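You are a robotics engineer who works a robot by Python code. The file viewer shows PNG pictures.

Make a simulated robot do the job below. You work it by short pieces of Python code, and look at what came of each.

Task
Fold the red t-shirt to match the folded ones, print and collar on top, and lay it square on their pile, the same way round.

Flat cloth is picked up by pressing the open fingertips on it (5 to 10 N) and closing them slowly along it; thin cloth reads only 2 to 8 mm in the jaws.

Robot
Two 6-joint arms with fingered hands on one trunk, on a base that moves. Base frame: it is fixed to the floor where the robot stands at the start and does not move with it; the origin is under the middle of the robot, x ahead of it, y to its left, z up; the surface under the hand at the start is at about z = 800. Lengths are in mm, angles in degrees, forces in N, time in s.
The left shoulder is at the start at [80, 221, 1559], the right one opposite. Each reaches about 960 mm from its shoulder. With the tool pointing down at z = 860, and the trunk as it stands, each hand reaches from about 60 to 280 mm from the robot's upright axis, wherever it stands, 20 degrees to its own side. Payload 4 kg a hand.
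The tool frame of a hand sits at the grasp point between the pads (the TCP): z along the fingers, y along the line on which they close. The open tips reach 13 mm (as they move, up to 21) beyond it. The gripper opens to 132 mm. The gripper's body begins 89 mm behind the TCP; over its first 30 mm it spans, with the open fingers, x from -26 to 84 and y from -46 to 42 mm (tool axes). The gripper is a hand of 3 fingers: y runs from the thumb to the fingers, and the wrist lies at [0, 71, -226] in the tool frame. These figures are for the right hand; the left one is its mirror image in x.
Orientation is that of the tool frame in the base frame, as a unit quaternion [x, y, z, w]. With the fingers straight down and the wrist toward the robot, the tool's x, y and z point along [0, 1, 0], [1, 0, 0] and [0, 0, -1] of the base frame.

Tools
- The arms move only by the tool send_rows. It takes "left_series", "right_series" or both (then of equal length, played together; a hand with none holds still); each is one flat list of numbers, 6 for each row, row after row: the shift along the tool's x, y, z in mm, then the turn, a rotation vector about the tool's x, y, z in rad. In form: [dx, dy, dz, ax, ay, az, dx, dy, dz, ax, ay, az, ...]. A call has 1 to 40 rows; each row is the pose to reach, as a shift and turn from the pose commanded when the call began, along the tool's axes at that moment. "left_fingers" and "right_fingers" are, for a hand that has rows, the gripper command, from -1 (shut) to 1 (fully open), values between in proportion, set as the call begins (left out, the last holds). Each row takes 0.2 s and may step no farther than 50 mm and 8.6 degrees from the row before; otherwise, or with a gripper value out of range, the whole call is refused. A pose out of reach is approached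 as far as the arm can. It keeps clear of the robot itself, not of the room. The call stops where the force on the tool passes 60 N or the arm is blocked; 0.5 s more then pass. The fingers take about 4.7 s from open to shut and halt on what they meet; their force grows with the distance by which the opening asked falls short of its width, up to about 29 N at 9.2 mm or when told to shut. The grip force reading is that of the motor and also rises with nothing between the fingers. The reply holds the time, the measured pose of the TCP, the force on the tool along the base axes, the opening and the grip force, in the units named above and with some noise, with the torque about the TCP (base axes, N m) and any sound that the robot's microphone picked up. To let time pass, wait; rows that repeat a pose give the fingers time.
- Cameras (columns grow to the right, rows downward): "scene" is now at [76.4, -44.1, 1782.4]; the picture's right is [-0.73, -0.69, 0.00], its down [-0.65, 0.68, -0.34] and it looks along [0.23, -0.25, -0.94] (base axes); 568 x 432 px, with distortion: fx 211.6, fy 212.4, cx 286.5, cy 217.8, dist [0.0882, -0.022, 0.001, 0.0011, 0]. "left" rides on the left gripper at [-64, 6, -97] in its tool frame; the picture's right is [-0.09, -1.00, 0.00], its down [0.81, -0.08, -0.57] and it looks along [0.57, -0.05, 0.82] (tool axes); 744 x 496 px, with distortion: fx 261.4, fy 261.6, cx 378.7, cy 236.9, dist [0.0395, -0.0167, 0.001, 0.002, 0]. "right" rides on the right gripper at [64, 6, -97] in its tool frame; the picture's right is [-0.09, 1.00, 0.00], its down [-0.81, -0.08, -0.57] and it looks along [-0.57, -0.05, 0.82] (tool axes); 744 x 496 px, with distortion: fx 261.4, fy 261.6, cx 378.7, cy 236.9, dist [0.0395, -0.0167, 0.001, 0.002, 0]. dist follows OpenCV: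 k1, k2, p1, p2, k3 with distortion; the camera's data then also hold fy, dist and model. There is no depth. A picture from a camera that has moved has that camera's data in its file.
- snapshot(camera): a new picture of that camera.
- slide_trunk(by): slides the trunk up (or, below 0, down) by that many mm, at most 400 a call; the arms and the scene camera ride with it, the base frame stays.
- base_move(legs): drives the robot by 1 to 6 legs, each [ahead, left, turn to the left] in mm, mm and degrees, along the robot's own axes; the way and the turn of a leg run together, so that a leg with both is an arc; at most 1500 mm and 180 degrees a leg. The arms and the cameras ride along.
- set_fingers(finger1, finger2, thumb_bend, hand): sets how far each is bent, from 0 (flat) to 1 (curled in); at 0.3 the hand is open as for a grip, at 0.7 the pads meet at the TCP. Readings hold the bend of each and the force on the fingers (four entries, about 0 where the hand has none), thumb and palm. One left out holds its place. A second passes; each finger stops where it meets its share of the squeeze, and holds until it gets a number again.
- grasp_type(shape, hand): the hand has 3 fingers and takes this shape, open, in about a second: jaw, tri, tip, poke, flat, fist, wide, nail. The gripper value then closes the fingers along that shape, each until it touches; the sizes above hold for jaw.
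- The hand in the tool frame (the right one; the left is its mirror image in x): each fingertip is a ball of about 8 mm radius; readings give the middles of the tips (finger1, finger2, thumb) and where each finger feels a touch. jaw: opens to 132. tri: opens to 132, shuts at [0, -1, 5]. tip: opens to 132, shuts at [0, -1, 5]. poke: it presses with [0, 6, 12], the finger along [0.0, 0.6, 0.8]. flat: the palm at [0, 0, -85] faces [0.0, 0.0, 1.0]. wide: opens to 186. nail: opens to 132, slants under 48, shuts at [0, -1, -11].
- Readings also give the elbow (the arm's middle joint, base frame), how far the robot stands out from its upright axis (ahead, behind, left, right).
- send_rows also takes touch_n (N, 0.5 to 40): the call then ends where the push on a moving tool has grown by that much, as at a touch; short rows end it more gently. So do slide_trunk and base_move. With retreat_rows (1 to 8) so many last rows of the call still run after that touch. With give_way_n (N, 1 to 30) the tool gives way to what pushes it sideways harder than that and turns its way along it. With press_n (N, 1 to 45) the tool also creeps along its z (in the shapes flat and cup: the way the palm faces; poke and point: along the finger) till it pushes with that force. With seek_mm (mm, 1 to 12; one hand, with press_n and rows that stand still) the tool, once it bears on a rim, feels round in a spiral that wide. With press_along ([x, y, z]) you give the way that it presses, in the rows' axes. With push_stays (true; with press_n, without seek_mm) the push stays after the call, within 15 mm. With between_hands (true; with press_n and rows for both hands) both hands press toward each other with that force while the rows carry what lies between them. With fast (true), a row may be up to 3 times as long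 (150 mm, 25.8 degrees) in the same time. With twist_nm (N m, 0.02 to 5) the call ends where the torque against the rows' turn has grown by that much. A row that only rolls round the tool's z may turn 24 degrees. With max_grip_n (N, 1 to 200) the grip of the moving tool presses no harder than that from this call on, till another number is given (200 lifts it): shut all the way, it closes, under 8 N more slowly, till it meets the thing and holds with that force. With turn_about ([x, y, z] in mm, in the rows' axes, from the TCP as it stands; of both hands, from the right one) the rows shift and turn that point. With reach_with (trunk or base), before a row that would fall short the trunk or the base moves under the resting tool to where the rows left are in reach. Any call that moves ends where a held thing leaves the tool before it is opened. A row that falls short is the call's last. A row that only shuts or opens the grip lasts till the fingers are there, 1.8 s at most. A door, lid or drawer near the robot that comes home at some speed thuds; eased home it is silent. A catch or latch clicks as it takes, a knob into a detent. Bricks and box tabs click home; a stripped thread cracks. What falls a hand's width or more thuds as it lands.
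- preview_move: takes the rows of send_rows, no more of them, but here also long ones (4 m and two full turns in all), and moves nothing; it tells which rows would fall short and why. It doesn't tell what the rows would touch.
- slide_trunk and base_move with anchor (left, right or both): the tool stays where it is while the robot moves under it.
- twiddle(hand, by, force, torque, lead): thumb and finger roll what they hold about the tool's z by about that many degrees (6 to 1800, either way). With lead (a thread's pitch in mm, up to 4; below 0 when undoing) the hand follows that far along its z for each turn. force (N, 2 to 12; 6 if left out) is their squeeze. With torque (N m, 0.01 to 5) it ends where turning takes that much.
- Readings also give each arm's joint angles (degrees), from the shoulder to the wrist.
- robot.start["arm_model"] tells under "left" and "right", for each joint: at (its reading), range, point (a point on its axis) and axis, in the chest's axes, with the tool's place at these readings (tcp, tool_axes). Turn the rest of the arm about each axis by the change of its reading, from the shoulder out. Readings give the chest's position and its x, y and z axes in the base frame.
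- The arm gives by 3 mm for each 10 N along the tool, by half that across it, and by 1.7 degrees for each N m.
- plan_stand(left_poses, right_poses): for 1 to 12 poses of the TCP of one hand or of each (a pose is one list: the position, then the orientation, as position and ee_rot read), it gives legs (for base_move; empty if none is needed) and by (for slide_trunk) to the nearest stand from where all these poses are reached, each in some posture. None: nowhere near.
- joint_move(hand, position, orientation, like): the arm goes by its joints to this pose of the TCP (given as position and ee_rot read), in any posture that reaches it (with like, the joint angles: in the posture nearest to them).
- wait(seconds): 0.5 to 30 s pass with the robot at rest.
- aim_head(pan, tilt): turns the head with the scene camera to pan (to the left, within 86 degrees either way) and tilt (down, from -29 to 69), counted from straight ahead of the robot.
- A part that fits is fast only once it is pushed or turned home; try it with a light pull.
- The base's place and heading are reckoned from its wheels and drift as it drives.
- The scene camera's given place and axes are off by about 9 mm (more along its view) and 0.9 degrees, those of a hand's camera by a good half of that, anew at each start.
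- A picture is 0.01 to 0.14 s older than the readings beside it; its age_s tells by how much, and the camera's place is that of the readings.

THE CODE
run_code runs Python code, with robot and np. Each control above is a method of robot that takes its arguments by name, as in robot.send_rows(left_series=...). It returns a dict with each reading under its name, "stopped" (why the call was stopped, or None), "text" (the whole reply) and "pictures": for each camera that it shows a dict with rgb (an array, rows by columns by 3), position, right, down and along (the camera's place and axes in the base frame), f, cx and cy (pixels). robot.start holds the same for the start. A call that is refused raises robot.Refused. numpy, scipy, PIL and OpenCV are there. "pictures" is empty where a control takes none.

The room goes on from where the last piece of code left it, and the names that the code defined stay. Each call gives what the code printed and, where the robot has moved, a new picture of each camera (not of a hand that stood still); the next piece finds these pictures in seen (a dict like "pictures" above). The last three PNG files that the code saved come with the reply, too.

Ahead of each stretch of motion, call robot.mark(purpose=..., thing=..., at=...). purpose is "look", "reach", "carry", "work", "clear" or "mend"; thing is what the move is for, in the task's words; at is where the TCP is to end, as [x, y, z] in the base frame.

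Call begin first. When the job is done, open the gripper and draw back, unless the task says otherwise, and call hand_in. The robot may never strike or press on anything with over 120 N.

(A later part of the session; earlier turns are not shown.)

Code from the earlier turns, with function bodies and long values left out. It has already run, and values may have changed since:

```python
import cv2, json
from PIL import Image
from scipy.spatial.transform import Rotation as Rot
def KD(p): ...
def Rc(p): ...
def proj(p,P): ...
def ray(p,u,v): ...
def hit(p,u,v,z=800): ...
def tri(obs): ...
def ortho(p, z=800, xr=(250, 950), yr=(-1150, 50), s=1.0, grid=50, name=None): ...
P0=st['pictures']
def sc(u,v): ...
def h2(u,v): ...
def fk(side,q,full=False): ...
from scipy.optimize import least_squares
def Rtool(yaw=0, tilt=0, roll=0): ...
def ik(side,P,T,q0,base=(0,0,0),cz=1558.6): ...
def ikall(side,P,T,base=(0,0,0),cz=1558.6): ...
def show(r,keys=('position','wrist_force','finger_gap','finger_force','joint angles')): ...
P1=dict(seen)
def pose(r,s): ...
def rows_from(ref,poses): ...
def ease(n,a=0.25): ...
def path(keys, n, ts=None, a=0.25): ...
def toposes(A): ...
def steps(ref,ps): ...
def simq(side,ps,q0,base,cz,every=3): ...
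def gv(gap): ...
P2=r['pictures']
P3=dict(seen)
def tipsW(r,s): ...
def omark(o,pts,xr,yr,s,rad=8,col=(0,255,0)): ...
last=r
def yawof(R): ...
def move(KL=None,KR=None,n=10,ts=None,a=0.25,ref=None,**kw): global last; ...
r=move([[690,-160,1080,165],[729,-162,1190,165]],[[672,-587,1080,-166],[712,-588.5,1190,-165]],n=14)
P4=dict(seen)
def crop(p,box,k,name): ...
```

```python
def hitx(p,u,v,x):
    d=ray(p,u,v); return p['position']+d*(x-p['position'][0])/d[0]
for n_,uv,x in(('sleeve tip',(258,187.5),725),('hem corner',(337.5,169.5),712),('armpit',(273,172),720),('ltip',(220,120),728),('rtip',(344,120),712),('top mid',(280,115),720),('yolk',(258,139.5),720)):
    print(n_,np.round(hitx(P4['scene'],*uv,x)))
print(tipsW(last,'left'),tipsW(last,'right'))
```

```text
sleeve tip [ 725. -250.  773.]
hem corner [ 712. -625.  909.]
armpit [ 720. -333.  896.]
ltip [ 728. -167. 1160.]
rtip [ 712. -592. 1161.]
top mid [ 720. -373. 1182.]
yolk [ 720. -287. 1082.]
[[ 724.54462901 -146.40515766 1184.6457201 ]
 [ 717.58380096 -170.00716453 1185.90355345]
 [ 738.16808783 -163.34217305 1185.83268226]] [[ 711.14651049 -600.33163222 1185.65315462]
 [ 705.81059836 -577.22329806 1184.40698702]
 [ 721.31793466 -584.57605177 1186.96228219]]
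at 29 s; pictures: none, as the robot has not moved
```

```python
robot.mark(purpose="work",thing="red t-shirt",at=[295,-587,824])
K=np.array([[692,1198,0],[640,1152,0],[490,995,-10],[345,845,-23],[312,824,-25]])
KL=[[x,-160.5,z,165,t] for x,z,t in K];KR=[[x-17,-587.5,z,-166,t] for x,z,t in K]
r=move(KL,KR,n=28,a=0.2)
```

```text
t 35.1 stopped None base [-26.8, -369.2, -1.9] chest [-29.0, -370.3, 1428.4]
  left {'position': [368.8, -160.2, 865.9], 'wrist_force': [-0.3, -0.7, -1.1], 'finger_gap': 1.8, 'finger_force': 29.1, 'joint angles': [11.9, -32.7, 0.0, 122.1, 37.9, -37.1, 135.4]}
  right {'position': [346.0, -590.7, 860.9], 'wrist_force': [-0.3, 1.5, -0.1], 'finger_gap': 0.0, 'finger_force': 29.2, 'joint angles': [9.6, -34.1, 0.0, 121.9, 40.1, -35.7, 132.4]}
at 35 s; pictures: scene, right, left
```

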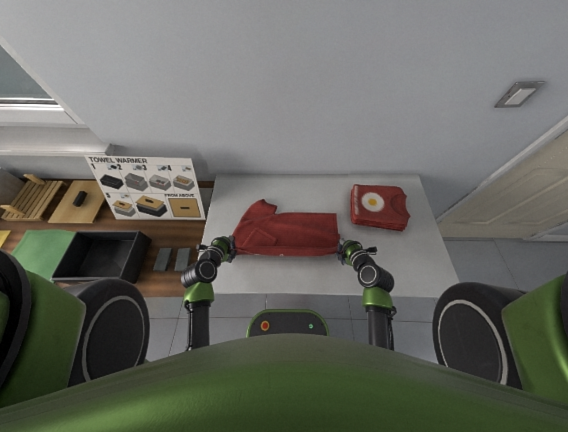

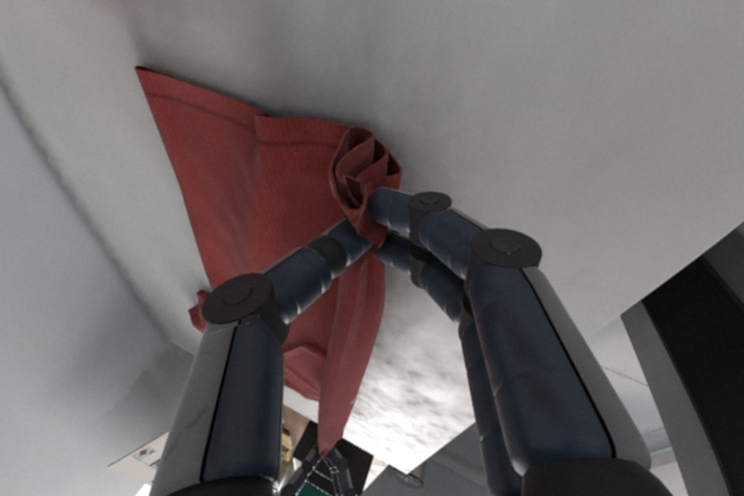

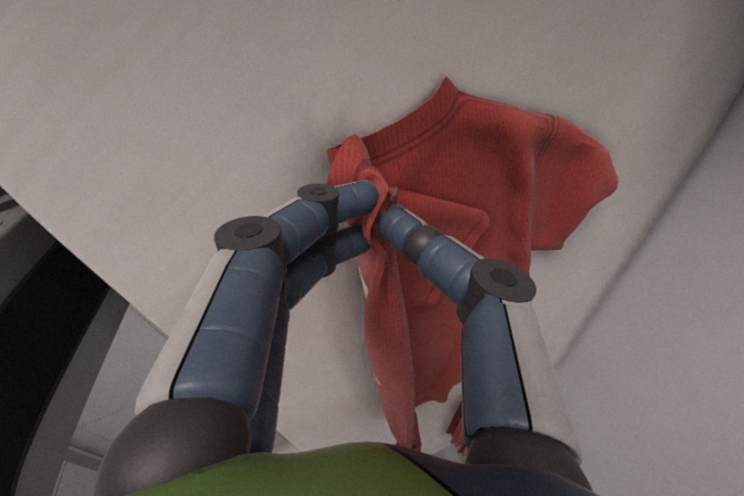

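```python
print(last['text']);P5=dict(seen)
ortho(P5['scene'],z=803,xr=(180,850),yr=(-750,0),name='a.png',s=1.6);
crop(P5['left'],(300,50,660,330),4,'b.png')
```

```text
clock: 35.1
left_position: [368.8, -160.2, 865.9]
left_ee_rot: [-0.599, 0.78, -0.145, 0.111]
left_wrist_force: [-0.3, -0.7, -1.1]
left_ft_torque: [-0.1, -0.12, -0.01]
left_finger_gap: 1.8
left_finger_force: 29.1
left_shape: jaw
left_bend: [0.71, 0.71, 0.69]
left_finger forces: [0.0, 0.1, 0.0, 0.1, 0.1, 0.0]
left_fingertips: [[-12.1, 6.5, 4.9], [11.0, 6.8, 4.2], [0.0, -10.3, 3.9]]
left_joint angles: [11.9, -32.7, 0.0, 122.1, 37.9, -37.1, 135.4]
left_elbow: [-110.0, -182.0, 1092.0]
left hand out of reach, approached as far as the arm can: row 23 (row 23: the arm would meet the robot's body; short by 8.0 mm and 0.0 degrees)
right_position: [346.0, -590.7, 860.9]
right_ee_rot: [0.775, -0.604, 0.117, -0.144]
right_wrist_force: [-0.3, 1.5, -0.1]
right_ft_torque: [-0.05, -0.02, 0.0]
right_finger_gap: 0.0
right_finger_force: 29.2
right_shape: jaw
right_bend: [0.72, 0.72, 0.68]
right_finger forces: [0.0, 0.0, 0.1, 0.0, 0.0, 0.0]
right_fingertips: [[12.0, 3.7, 4.7], [-11.7, 2.9, 6.0], [-0.6, -10.2, 3.5]]
right_joint angles: [9.6, -34.1, 0.0, 121.9, 40.1, -35.7, 132.4]
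right_elbow: [-132.0, -558.0, 1097.0]
left joints allow a turn about the tool's z of: [0.0, -10.0]
right joints allow a turn about the tool's z of: [10.0, 0.0]
trunk travel left (down, up): [-681.0, 159.0]
robot x, y, heading: [-26.8, -369.2, -1.9]
stands out: [430.0, 290.0, 320.0, 310.0]
chest position: [-29.0, -370.3, 1428.4]
chest axes: [[0.9995, -0.032, -0.0002], [0.032, 0.9995, 0.0], [0.0002, 0.0, 1.0]]
head pan, tilt: [-0.1, 62.0]
at 35 s; pictures: a.png, b.png
```

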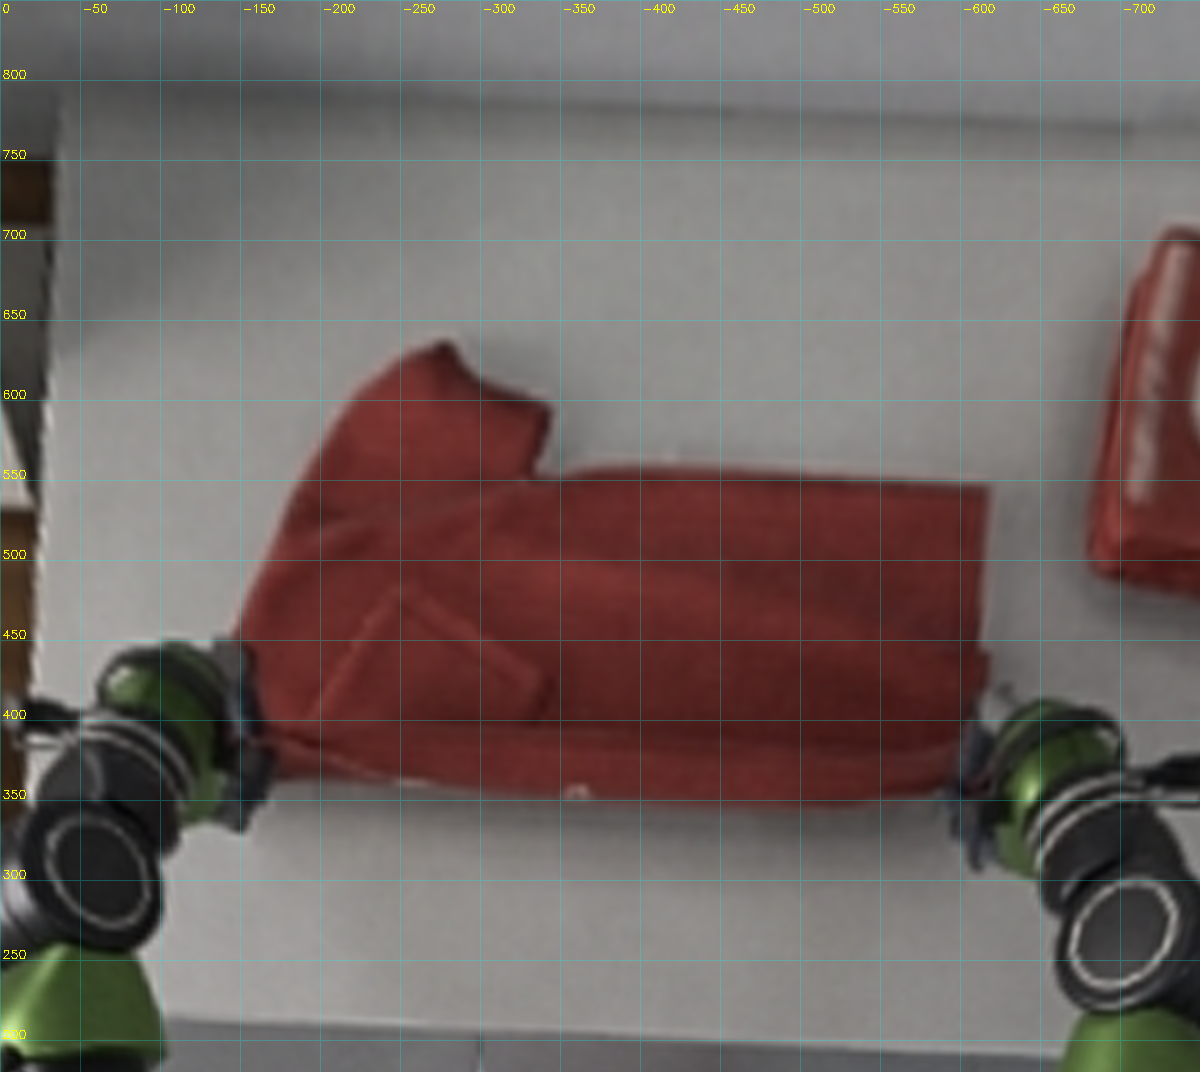

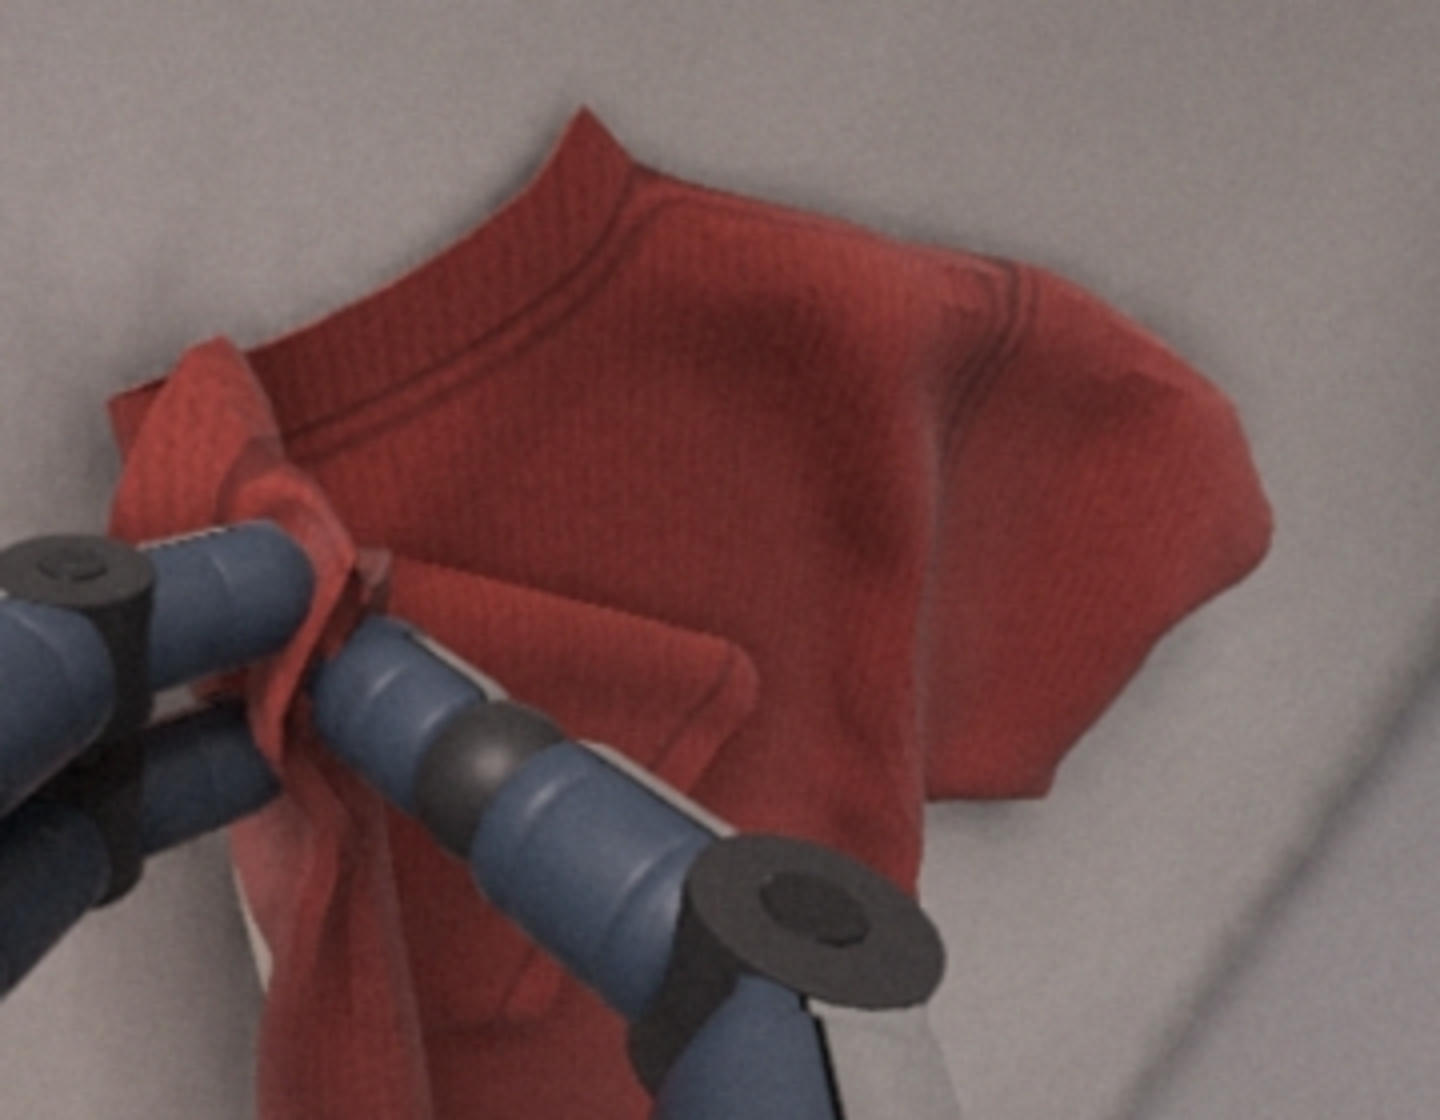

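```python
def build(KL=None,KR=None,n=10,ts=None,a=0.25):
    args={}
    for s,K in(('left',KL),('right',KR)):
        if K is None: continue
        p=pose(last,s)
        y=yawof(p[1]); y+=360*round((K[0][3]-y)/360)
        # solve present yaw/tilt/roll
        f=lambda x:Rot.from_matrix(Rtool(*x).T@p[1]).as_rotvec()
        x=least_squares(f,[y,0,0]).x
        K=[[*p[0],*x]]+[list(k)+[0]*(6-len(k)) for k in K]
        ps=toposes(path(K,n,ts,a))
        st_=steps(p,ps); assert st_[0]<50 and st_[1]<8.6,st_
        args[s+'_series']=rows_from(p,ps)
    return args
def prev(*a,**k):
    print(robot.preview_move(**build(*a,**k))['text'])
def move(KL=None,KR=None,n=10,ts=None,a=0.25,**kw):
    global last
    last=robot.send_rows(**build(KL,KR,n,ts,a),**kw);show(last)
    for l in last['text'].split('\n'):
        if 'reach' in l or 'short' in l or 'stop' in l or 'sound' in l or 'left the' in l: print('!!',l)
    return last
KL=[[330,-160,848,165,-8],[288,-160,826,165,0]];KR=[[311,-588,846,-166,-8],[271,-587.5,826,-166,0]]
prev(KL,KR,n=10)
```

```text
every row is in reach
left fingertips at the last pose, as now bent (base frame): [[286.0, -147.0, 820.0], [279.0, -170.0, 821.0], [298.0, -162.0, 821.0]]
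right fingertips at the last pose, as now bent (base frame): [[271.0, -600.0, 821.0], [265.0, -576.0, 821.0], [281.0, -585.0, 823.0]]
at 35 s; pictures: scene
```

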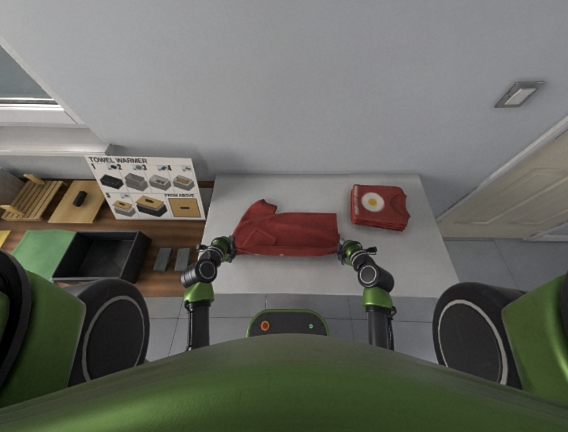

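```python
robot.mark(purpose="work",thing="red t-shirt",at=[271,-587.5,826])
r=move(KL,KR,n=10);P6=dict(r['pictures']) if r['pictures'] else None
P6={c:robot.snapshot(camera=c)['pictures'][c] for c in('scene','left','right')}
ortho(P6['scene'],z=803,xr=(180,700),yr=(-700,-50),name='a.png',s=2);
```

```text
t 37.6 stopped None base [-26.8, -369.2, -1.9] chest [-29.2, -370.3, 1428.4]
  left {'position': [288.8, -159.7, 825.8], 'wrist_force': [-0.2, -0.3, 0.1], 'finger_gap': 1.8, 'finger_force': 29.6, 'joint angles': [5.9, -34.1, 0.0, 122.8, 15.8, -51.1, 155.3]}
  right {'position': [270.6, -586.9, 826.3], 'wrist_force': [0.8, 1.1, 0.8], 'finger_gap': 0.0, 'finger_force': 29.2, 'joint angles': [2.9, -34.6, 0.0, 123.2, 16.1, -51.3, 155.3]}
at 38 s; pictures: scene, right, left, a.png
```

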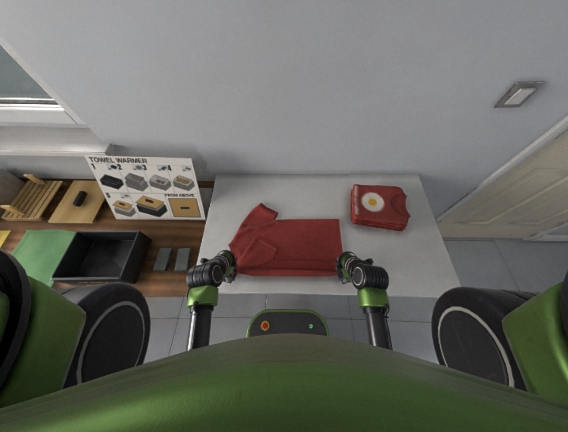

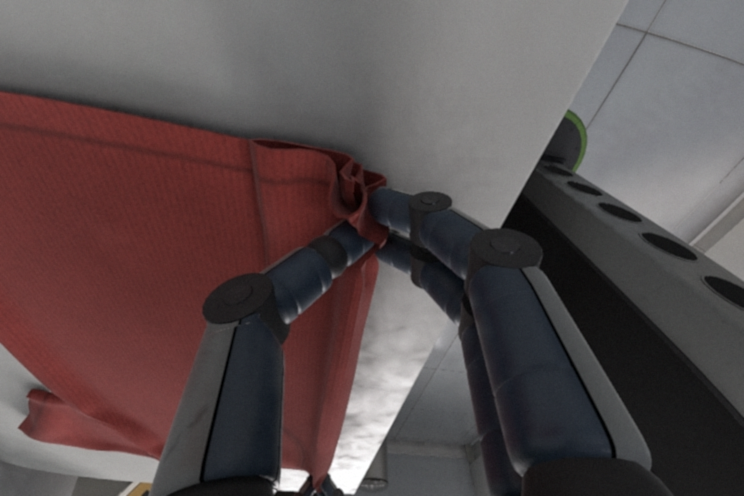

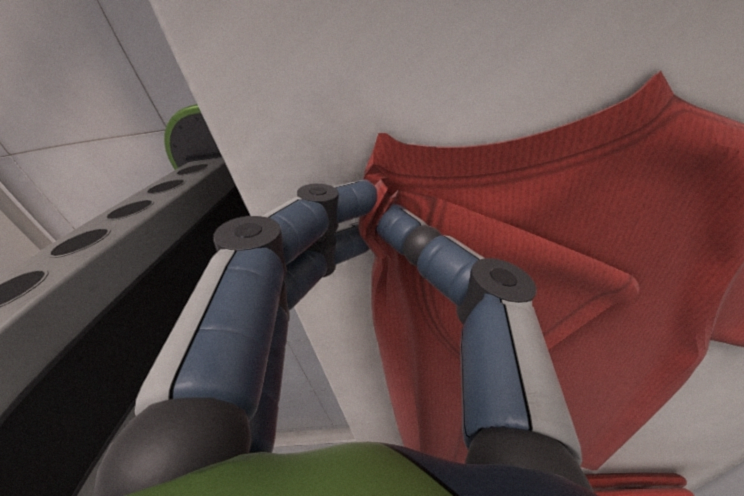

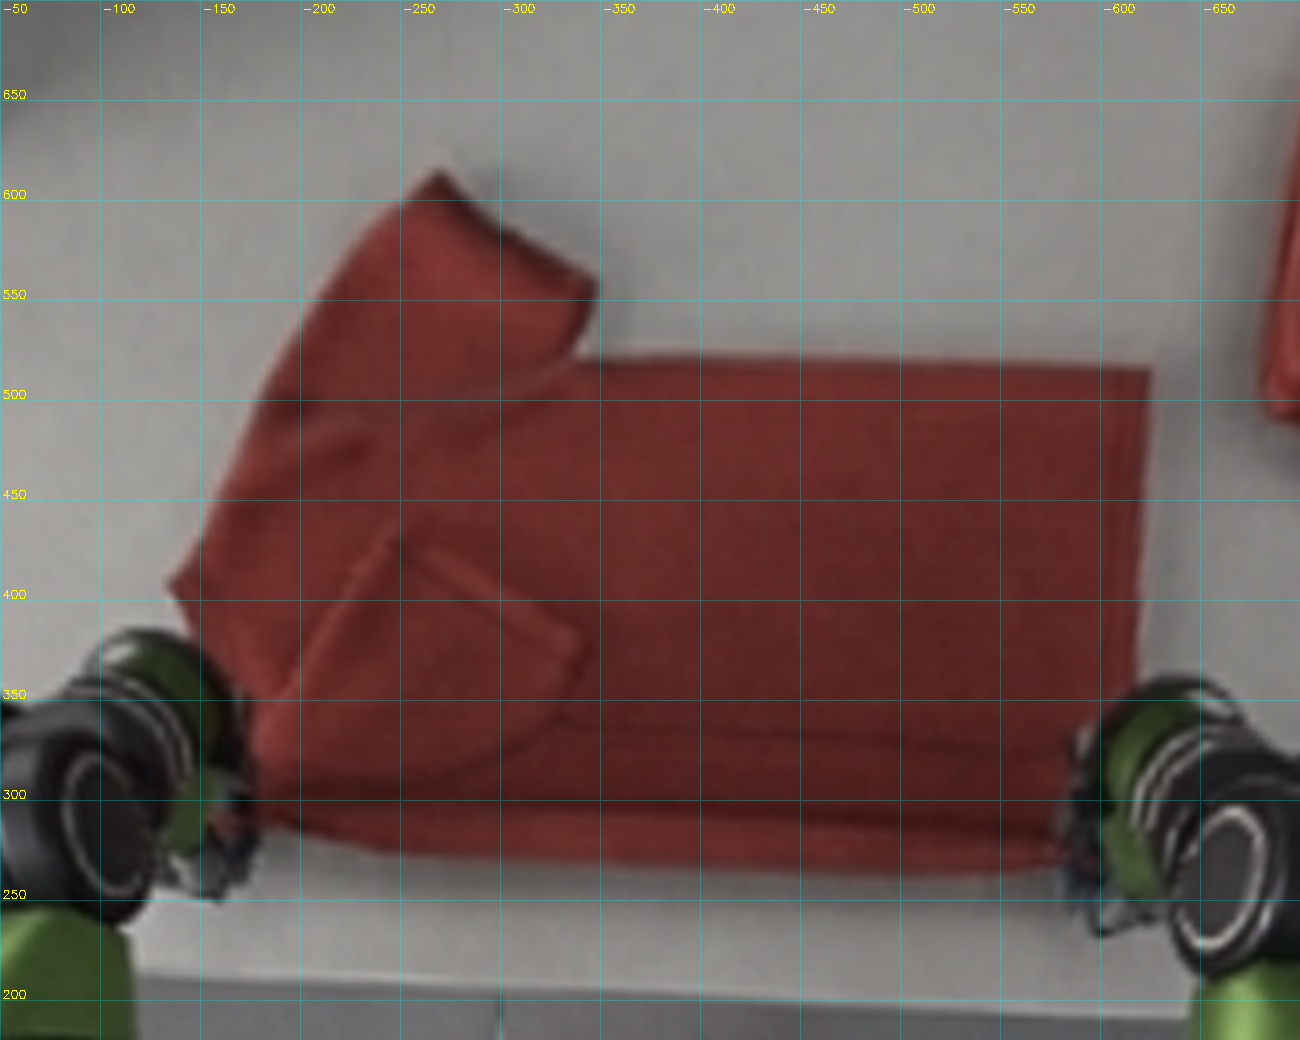

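```python
KL=[[274,-158,824,165,-3],[258,-157,836,165,0],[262,-157,880,165,0]];KR=[[256,-589,824,-166,-3],[240,-590,836,-166,0],[244,-590,880,-166,0]]
prev(KL,KR,n=12,ts=[0,.45,.75,1])
```

```text
every row is in reach
left fingertips at the last pose, as now bent (base frame): [[258.0, -144.0, 875.0], [252.0, -167.0, 876.0], [271.0, -159.0, 877.0]]
right fingertips at the last pose, as now bent (base frame): [[244.0, -602.0, 875.0], [238.0, -579.0, 875.0], [254.0, -588.0, 877.0]]
at 38 s; pictures: scene
```

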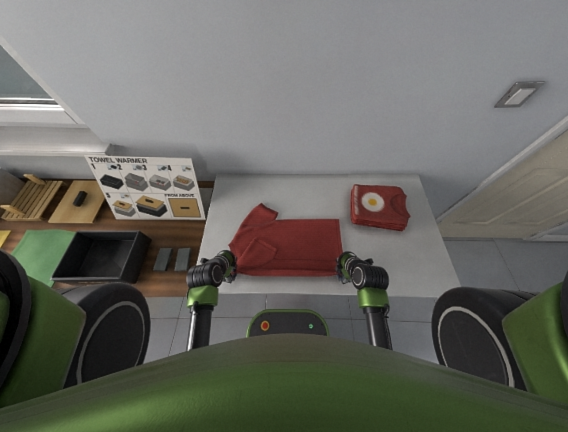

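```python
robot.mark(purpose="clear",thing="red t-shirt",at=[244,-590,880])
r=move(KL,KR,n=14,ts=[0,.5,.78,1],a=0.15,left_fingers=gv(42),right_fingers=gv(42))
def snaps(): return {c:robot.snapshot(camera=c)['pictures'][c] for c in('scene','left','right')}
P7=snaps()
ortho(P7['scene'],z=803,xr=(180,700),yr=(-700,-50),name='a.png',s=2);
```

```text
t 40.8 stopped None base [-26.8, -369.2, -1.9] chest [-29.5, -370.3, 1428.4]
  left {'position': [261.8, -157.2, 879.6], 'wrist_force': [-0.5, 0.5, -0.6], 'finger_gap': 43.4, 'finger_force': 0.1, 'joint angles': [7.3, -39.0, 0.0, 134.1, 15.4, -58.1, 155.7]}
  right {'position': [243.4, -590.1, 880.0], 'wrist_force': [-0.6, 0.2, -0.2], 'finger_gap': 42.3, 'finger_force': 0.1, 'joint angles': [4.0, -40.0, 0.0, 134.5, 15.0, -57.0, 156.3]}
at 41 s; pictures: scene, right, left, a.png
```

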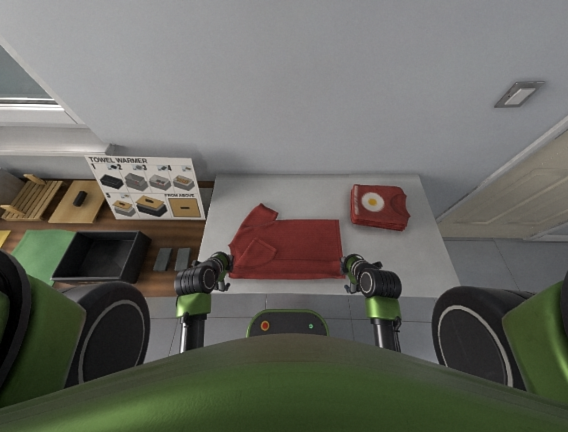

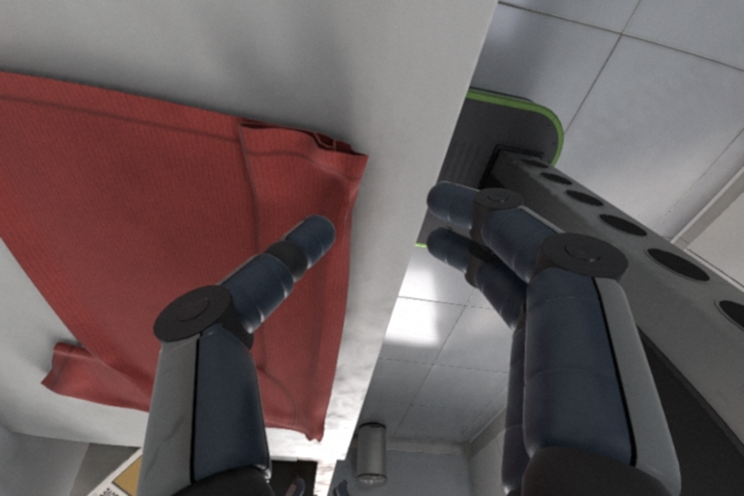

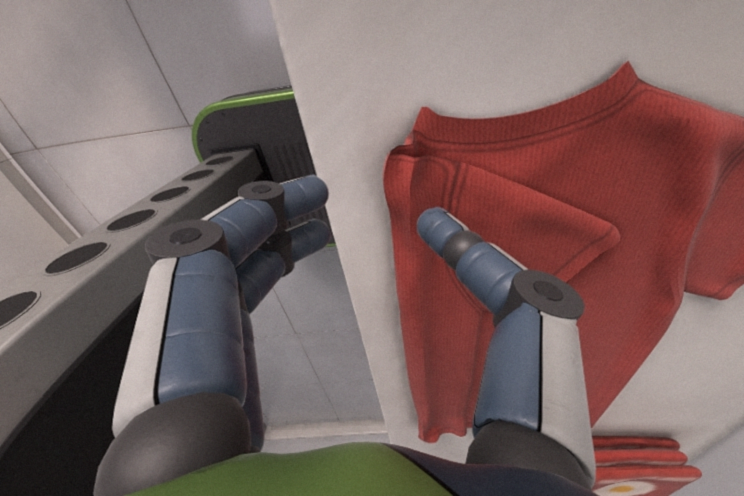

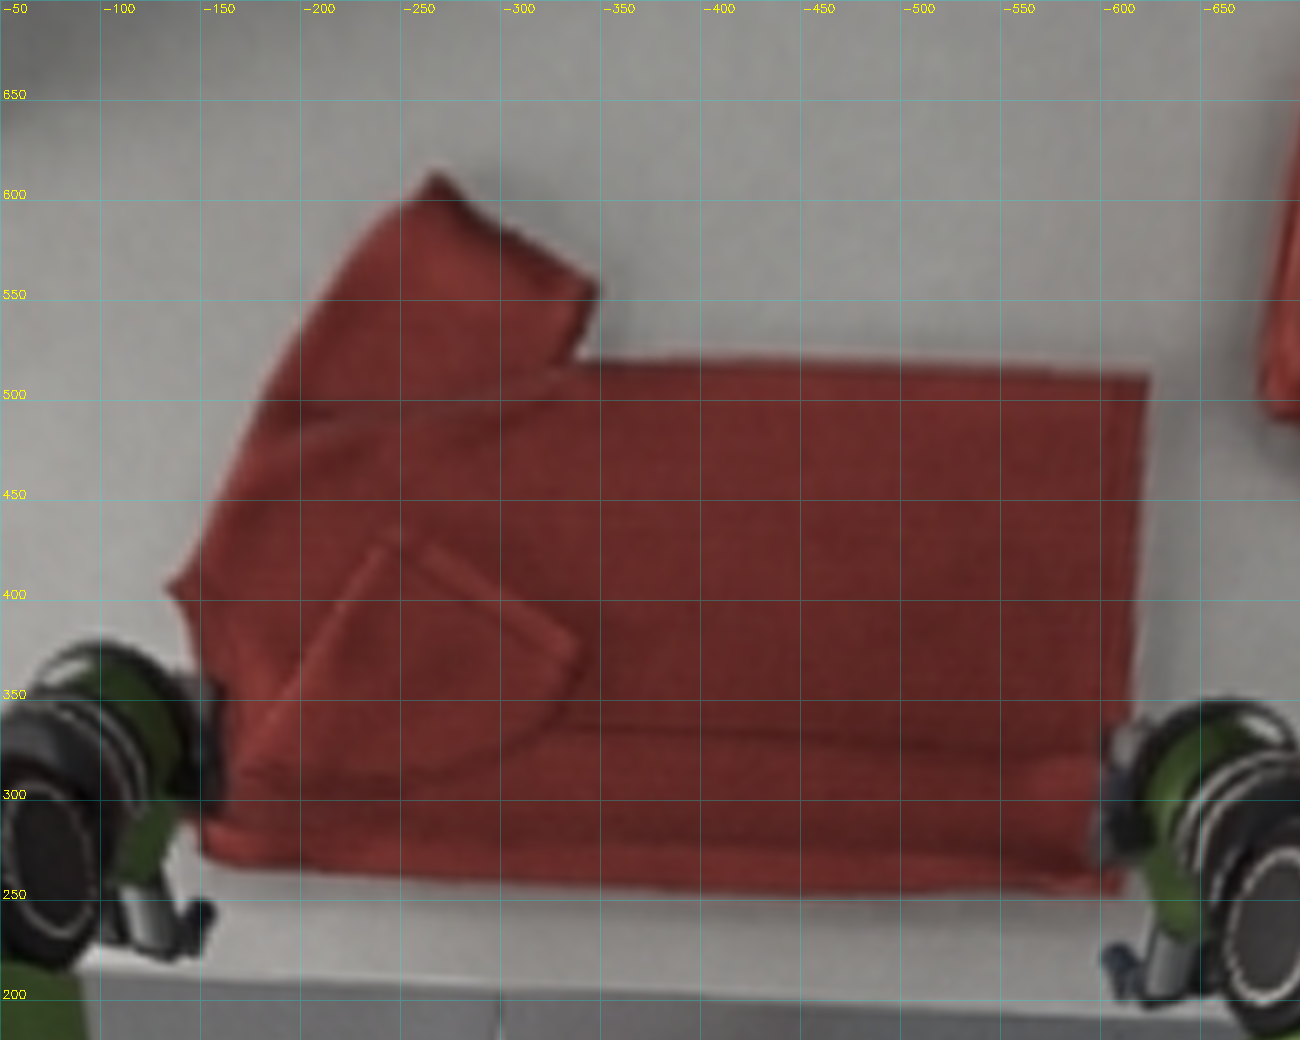

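```python
ortho(P7['left'],z=806,xr=(200,650),yr=(-450,-80),name='a.png',s=2.5);ortho(P7['right'],z=806,xr=(200,650),yr=(-660,-200),name='b.png',s=2.5);
crop(P7['right'],(200,90,400,260),6,'c.png')
```

```text
at 41 s; pictures: a.png, b.png, c.png
```

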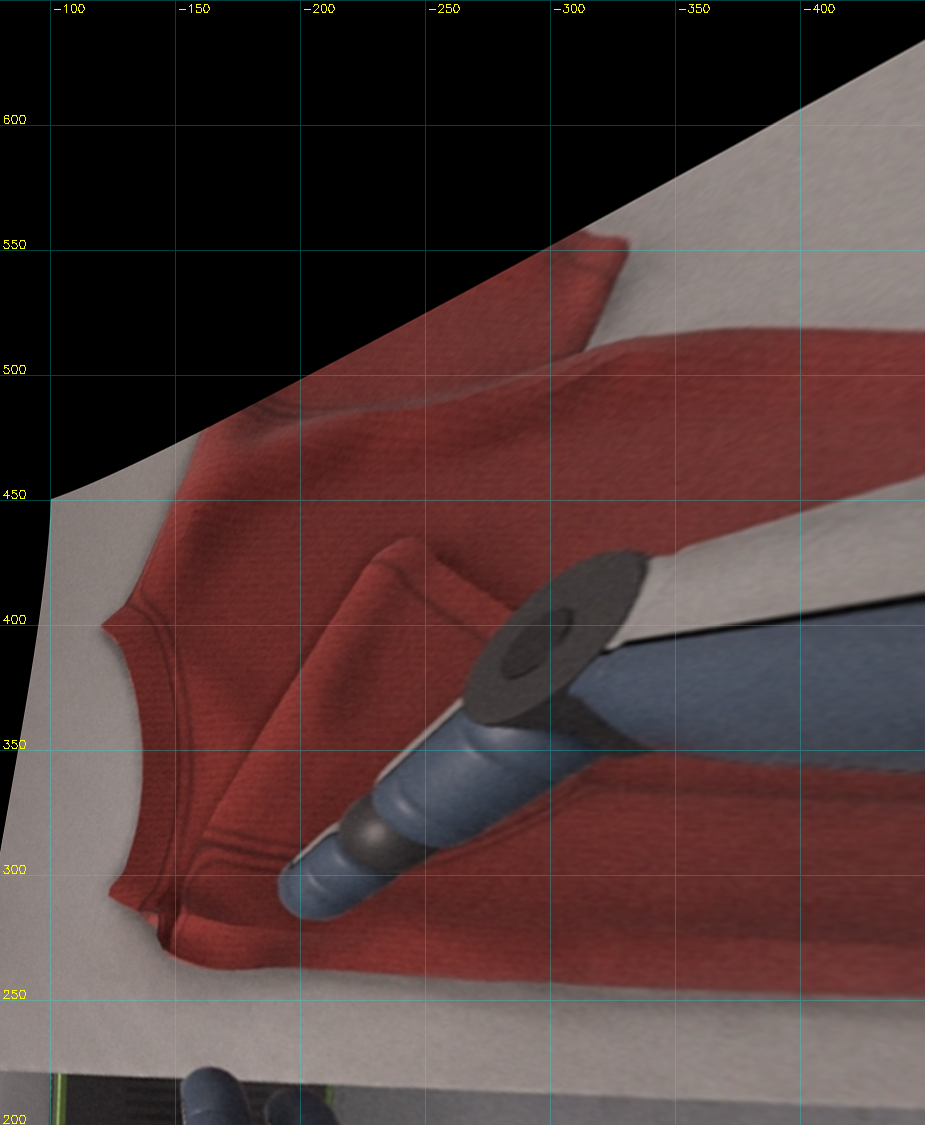

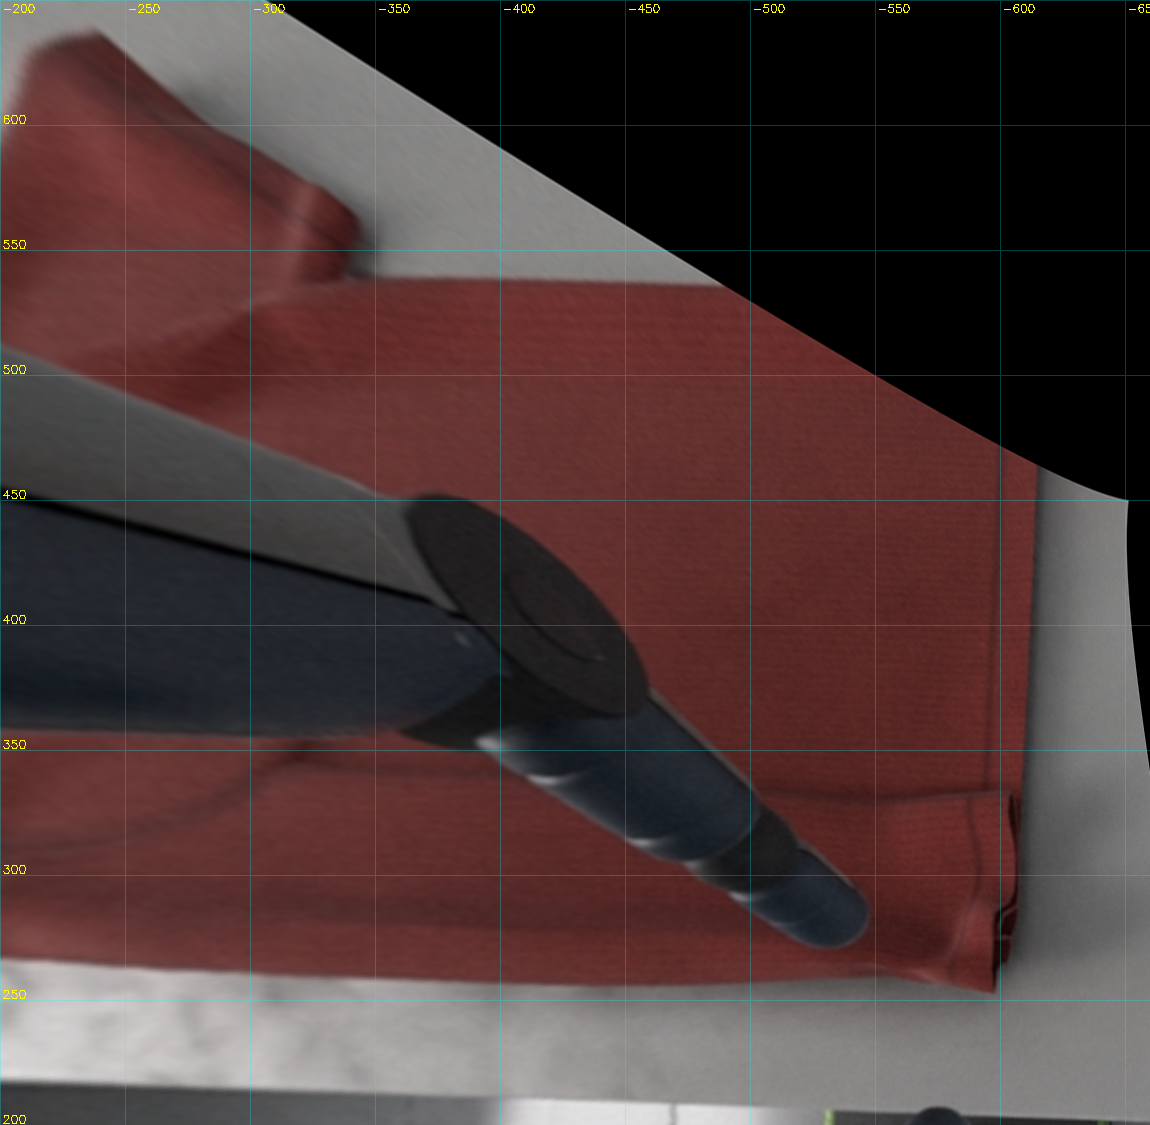

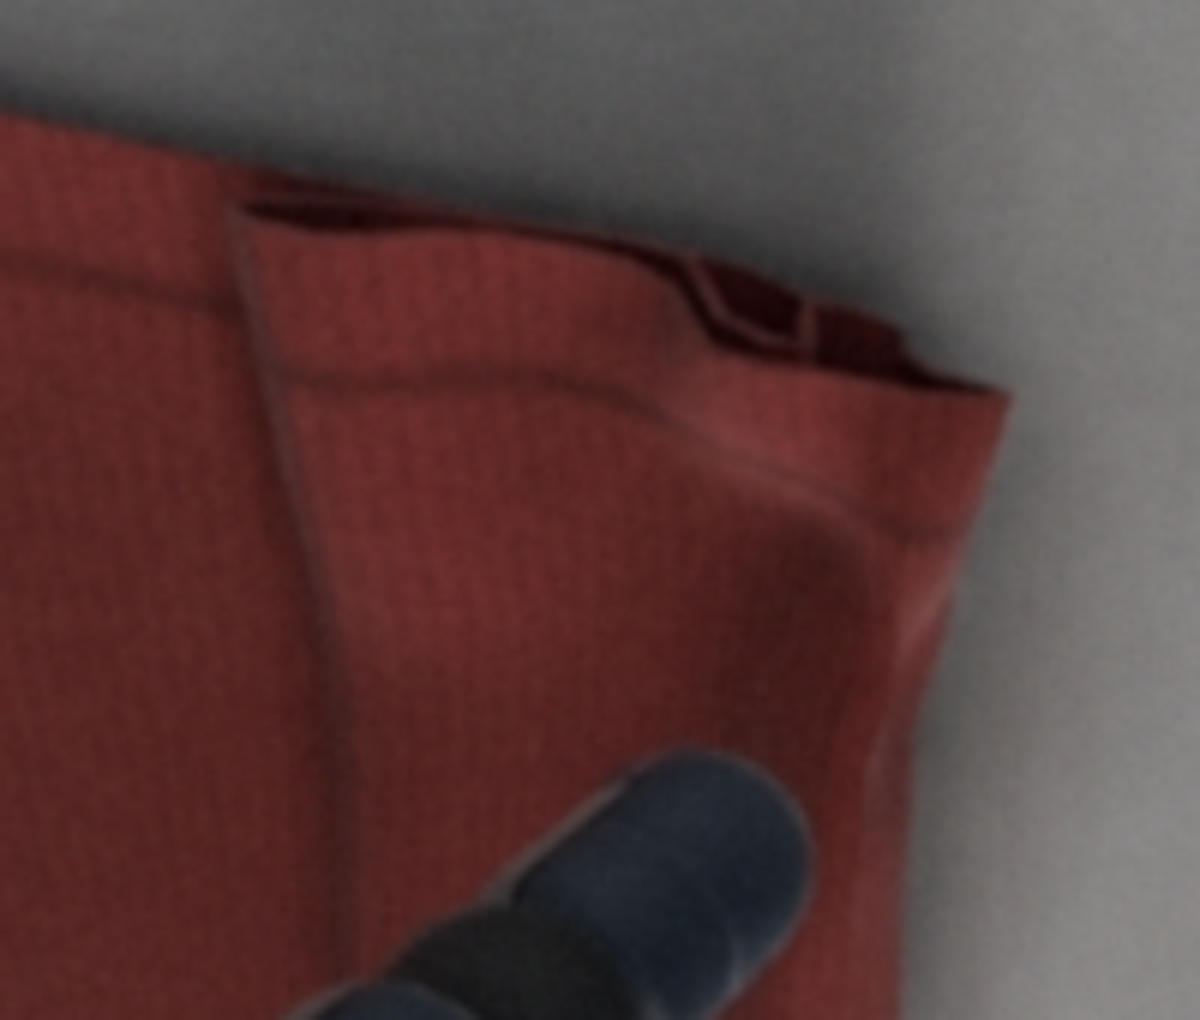

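```python
print(P2.keys())
def egg(p,near,rad=60):
    im=p['rgb'].astype(float);u0,v0=near
    m=((im[...,0]>1.15*im[...,1])&(im[...,1]>1.6*im[...,2])&(im[...,1]>0.55*im[...,0])&(im[...,1]>50)).astype(np.uint8)
    n,l,s,c=cv2.connectedComponentsWithStats(m)
    best=[i for i in range(1,n) if np.hypot(*(c[i]-near))<rad and s[i,4]>4]
    if not best: return None
    i=max(best,key=lambda i:s[i,4]);return c[i]
for nm,PP in(('P0',P0),('P1',P1),('P2',P2),('P3',P3),('P4',P4),('P7',P7)):
    for c,p in PP.items():
        o=[]
        for X in([514,-267,803],[580,-768,857]):
            uv=proj(p,X)[0];e=egg(p,uv,14) if uv[0]>-100 else None
            o.append(None if e is None else (np.round(e,1).tolist(),np.round(e-uv,1).tolist()))
        print(nm,c,np.round(p['position']),o)
for i,c in enumerate(P2): Image.fromarray(P2[c]['rgb']).resize((P2[c]['rgb'].shape[1]*2,P2[c]['rgb'].shape[0]*2),Image.BICUBIC).save('abc'[i]+'.png')
```

```text
dict_keys([])
P0 scene [  76.  -44. 1782.] [([256.4, 198.3], [2.9, 1.0]), ([312.0, 127.1], [1.8, 3.2])]
P0 right [ 607. -158. 1039.] [([298.7, 203.8], [2.8, 6.7]), ([396.7, 447.0], [1.6, -1.1])]
P0 left [ 569. -134. 1094.] [None, None]
P1 scene [  77. -375. 1792.] [None, None]
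P1 right [ 573. -548. 1039.] [None, ([415.4, 307.3], [2.9, -0.4])]
P1 left [ 535. -522. 1094.] [([380.3, 261.3], [-2.1, -3.4]), None]
P3 scene [  76. -374. 1661.] [([262.8, 223.3], [3.0, 1.7]), ([372.4, 201.6], [1.0, 2.2])]
P3 right [ 609. -656.  959.] [([410.4, 411.8], [1.2, -0.1]), None]
P3 left [628. -93. 958.] [([286.0, 308.0], [-1.6, -2.4]), None]
P4 scene [  78. -374. 1661.] [None, None]
P4 right [ 722. -651. 1287.] [None, None]
P4 left [ 738.  -96. 1286.] [None, ([360.6, 345.3], [-1.5, -2.7])]
P7 scene [  71. -374. 1662.] [None, ([372.1, 201.5], [0.8, 2.2])]
P7 left [272. -93. 975.] [None, ([621.6, 488.6], [-6.6, -7.9])]
P7 right [ 254. -653.  977.] [None, None]
at 41 s; pictures: none, as the robot has not moved
```

```python
PS={'P0':P0,'P1':P1,'P3':P3,'P4':P4,'P7':P7}
obs={
'yolk':[('P0','scene',256.4,198.3),('P0','right',298.7,203.8),('P1','left',380.3,261.3),('P3','scene',262.8,223.3),('P3','right',410.4,411.8),('P3','left',286,308)],
'neckF':[('P0','left',*h2(729,161)),('P1','left',338,326),('P3','left',290,109.5),('P0','scene',*sc(225,706))],
'neckN':[('P0','left',*h2(957,195)),('P1','left',403,330),('P3','left',103,137),('P0','scene',*sc(301,787))],
'hemF':[('P0','right',*h2(899,751)),('P1','right',521,131),('P3','right',237,122),('P0','scene',*sc(503,354)),('P3','left',467,440)],
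'hemN':[('P1','right',114,167),('P3','scene',341.3,263)],
'slvN':[('P0','scene',*sc(574,748)),('P0','right',*h2(238,521)),('P3','scene',273.5,271),('P3','left',112,364)],
'tabNL':[('P0','left',*h2(1265,418)),('P4','left',33,44),('P4','scene',190,294.5)],
'pyolk':[('P0','scene',312,127.1),('P0','right',396.7,447),('P1','right',415.4,307.3),('P3','scene',372.4,201.6),('P4','left',360.6,345.3),('P7','scene',372.1,201.5)],
}
zp={'yolk':803,'neckF':803,'neckN':803,'hemF':803,'hemN':803,'slvN':803,'tabNL':800}
def corr(p,c,x,shift=None):
    q=dict(p);R=Rc(p);d=x[c]
    q['position']=p['position']+R.T@d[3:6];R=Rot.from_rotvec(np.radians(d[:3])).as_matrix()@R
    if shift is not None:
        Rz=Rot.from_euler('z',shift[2],degrees=True).as_matrix();q['position']=Rz@q['position']+[shift[0],shift[1],0];R=R@Rz.T
    q['right'],q['down'],q['along']=R;return q
names=list(obs)
X0=np.array([tri([(PS[a][c],u,v) for a,c,u,v in obs[n]])[0] for n in names])
def unpack(x): return {'scene':x[0:6],'left':x[6:12],'right':x[12:18]},x[18:21],x[21:].reshape(-1,3)
def res(x):
    cal,sh,X=unpack(x);o=[]
    for n,Xi in zip(names,X):
        for a,c,u,v in obs[n]:
            o+=list((proj(corr(PS[a][c],c,cal,sh if a=='P0' else None),Xi)[0]-[u,v])/(0.6 if c=='scene' else 0.8))
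        if n in zp:o.append((Xi[2]-zp[n])/1.2)
    o+=list(cal['scene']/[.6,.6,.6,6,6,9])+list(cal['left']/[.4,.4,.4,3,3,5])+list(cal['right']/[.4,.4,.4,3,3,5])+list(sh/[4,4,.3])
    return np.array(o)
sol=least_squares(res,np.r_[np.zeros(21),X0.ravel()],loss='soft_l1')
CAL,sh,X=unpack(sol.x);print({k:np.round(v,2) for k,v in CAL.items()},sh,np.round(np.sqrt(np.mean(sol.fun**2)),2))
for n,Xi in zip(names,X):print(n,np.round(Xi,1),[np.round(proj(corr(PS[a][c],c,CAL,sh if a=='P0' else None),Xi)[0]-[u,v],1).tolist() for a,c,u,v in obs[n]])
def C(PP): return {c:corr(p,c,CAL) for c,p in PP.items()}
zz=X[-1][2]
o1=ortho(C(P1)['right'],z=zz,xr=(430,730),yr=(-970,-640),s=2);o2=ortho(C(P7)['scene'],z=zz,xr=(430,730),yr=(-970,-640),s=2)
Image.fromarray(np.hstack([o1,o2])).save('a.png')
ortho(C(P7)['scene'],z=806,xr=(180,700),yr=(-700,-50),name='b.png',s=2);
```

```text
{'scene': array([ -0.48,   0.44,   0.28,  -1.47,   0.1 , -11.06]), 'left': array([-0.12, -0.21,  0.26,  2.63,  2.66, -7.06]), 'right': array([ 0.02, -0.11,  0.05, -1.41, -2.4 , -0.37])} [-1.6938619   0.51950746  0.09593981] 0.59
yolk [ 513.1 -270.4  802.8] [[0.2, 0.2], [-0.1, -0.2], [-0.0, -0.1], [-0.0, 0.1], [0.3, 0.3], [0.4, 0.1]]
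neckF [ 577.2 -110.1  802.9] [[-0.1, -0.2], [1.1, 0.7], [0.2, -0.0], [-0.2, 0.6]]
neckN [ 461.8 -106.4  801.9] [[0.1, -0.2], [-1.3, 0.1], [-0.2, 0.1], [-0.4, 0.2]]
hemF [ 683.4 -615.1  803.5] [[-0.1, -0.2], [-0.1, 0.1], [-0.1, 0.0], [-0.4, -0.7], [-0.3, -0.3]]
hemN [ 320.9 -601.8  803. ] [[-0.0, -0.0], [0.1, -0.0]]
slvN [ 293.  -321.8  805.6] [[0.2, 0.2], [0.2, -0.0], [0.2, 0.2], [-0.0, -0.4]]
tabNL [2.245e+02 6.000e-01 7.988e+02] [[0.1, 0.4], [-0.2, 0.4], [-0.0, -1.5]]
pyolk [ 582.6 -768.   853.7] [[-0.0, -0.1], [-0.1, 0.1], [-0.0, -0.2], [0.0, 0.1], [0.2, 0.1], [0.1, -0.0]]
at 41 s; pictures: a.png, b.png
```

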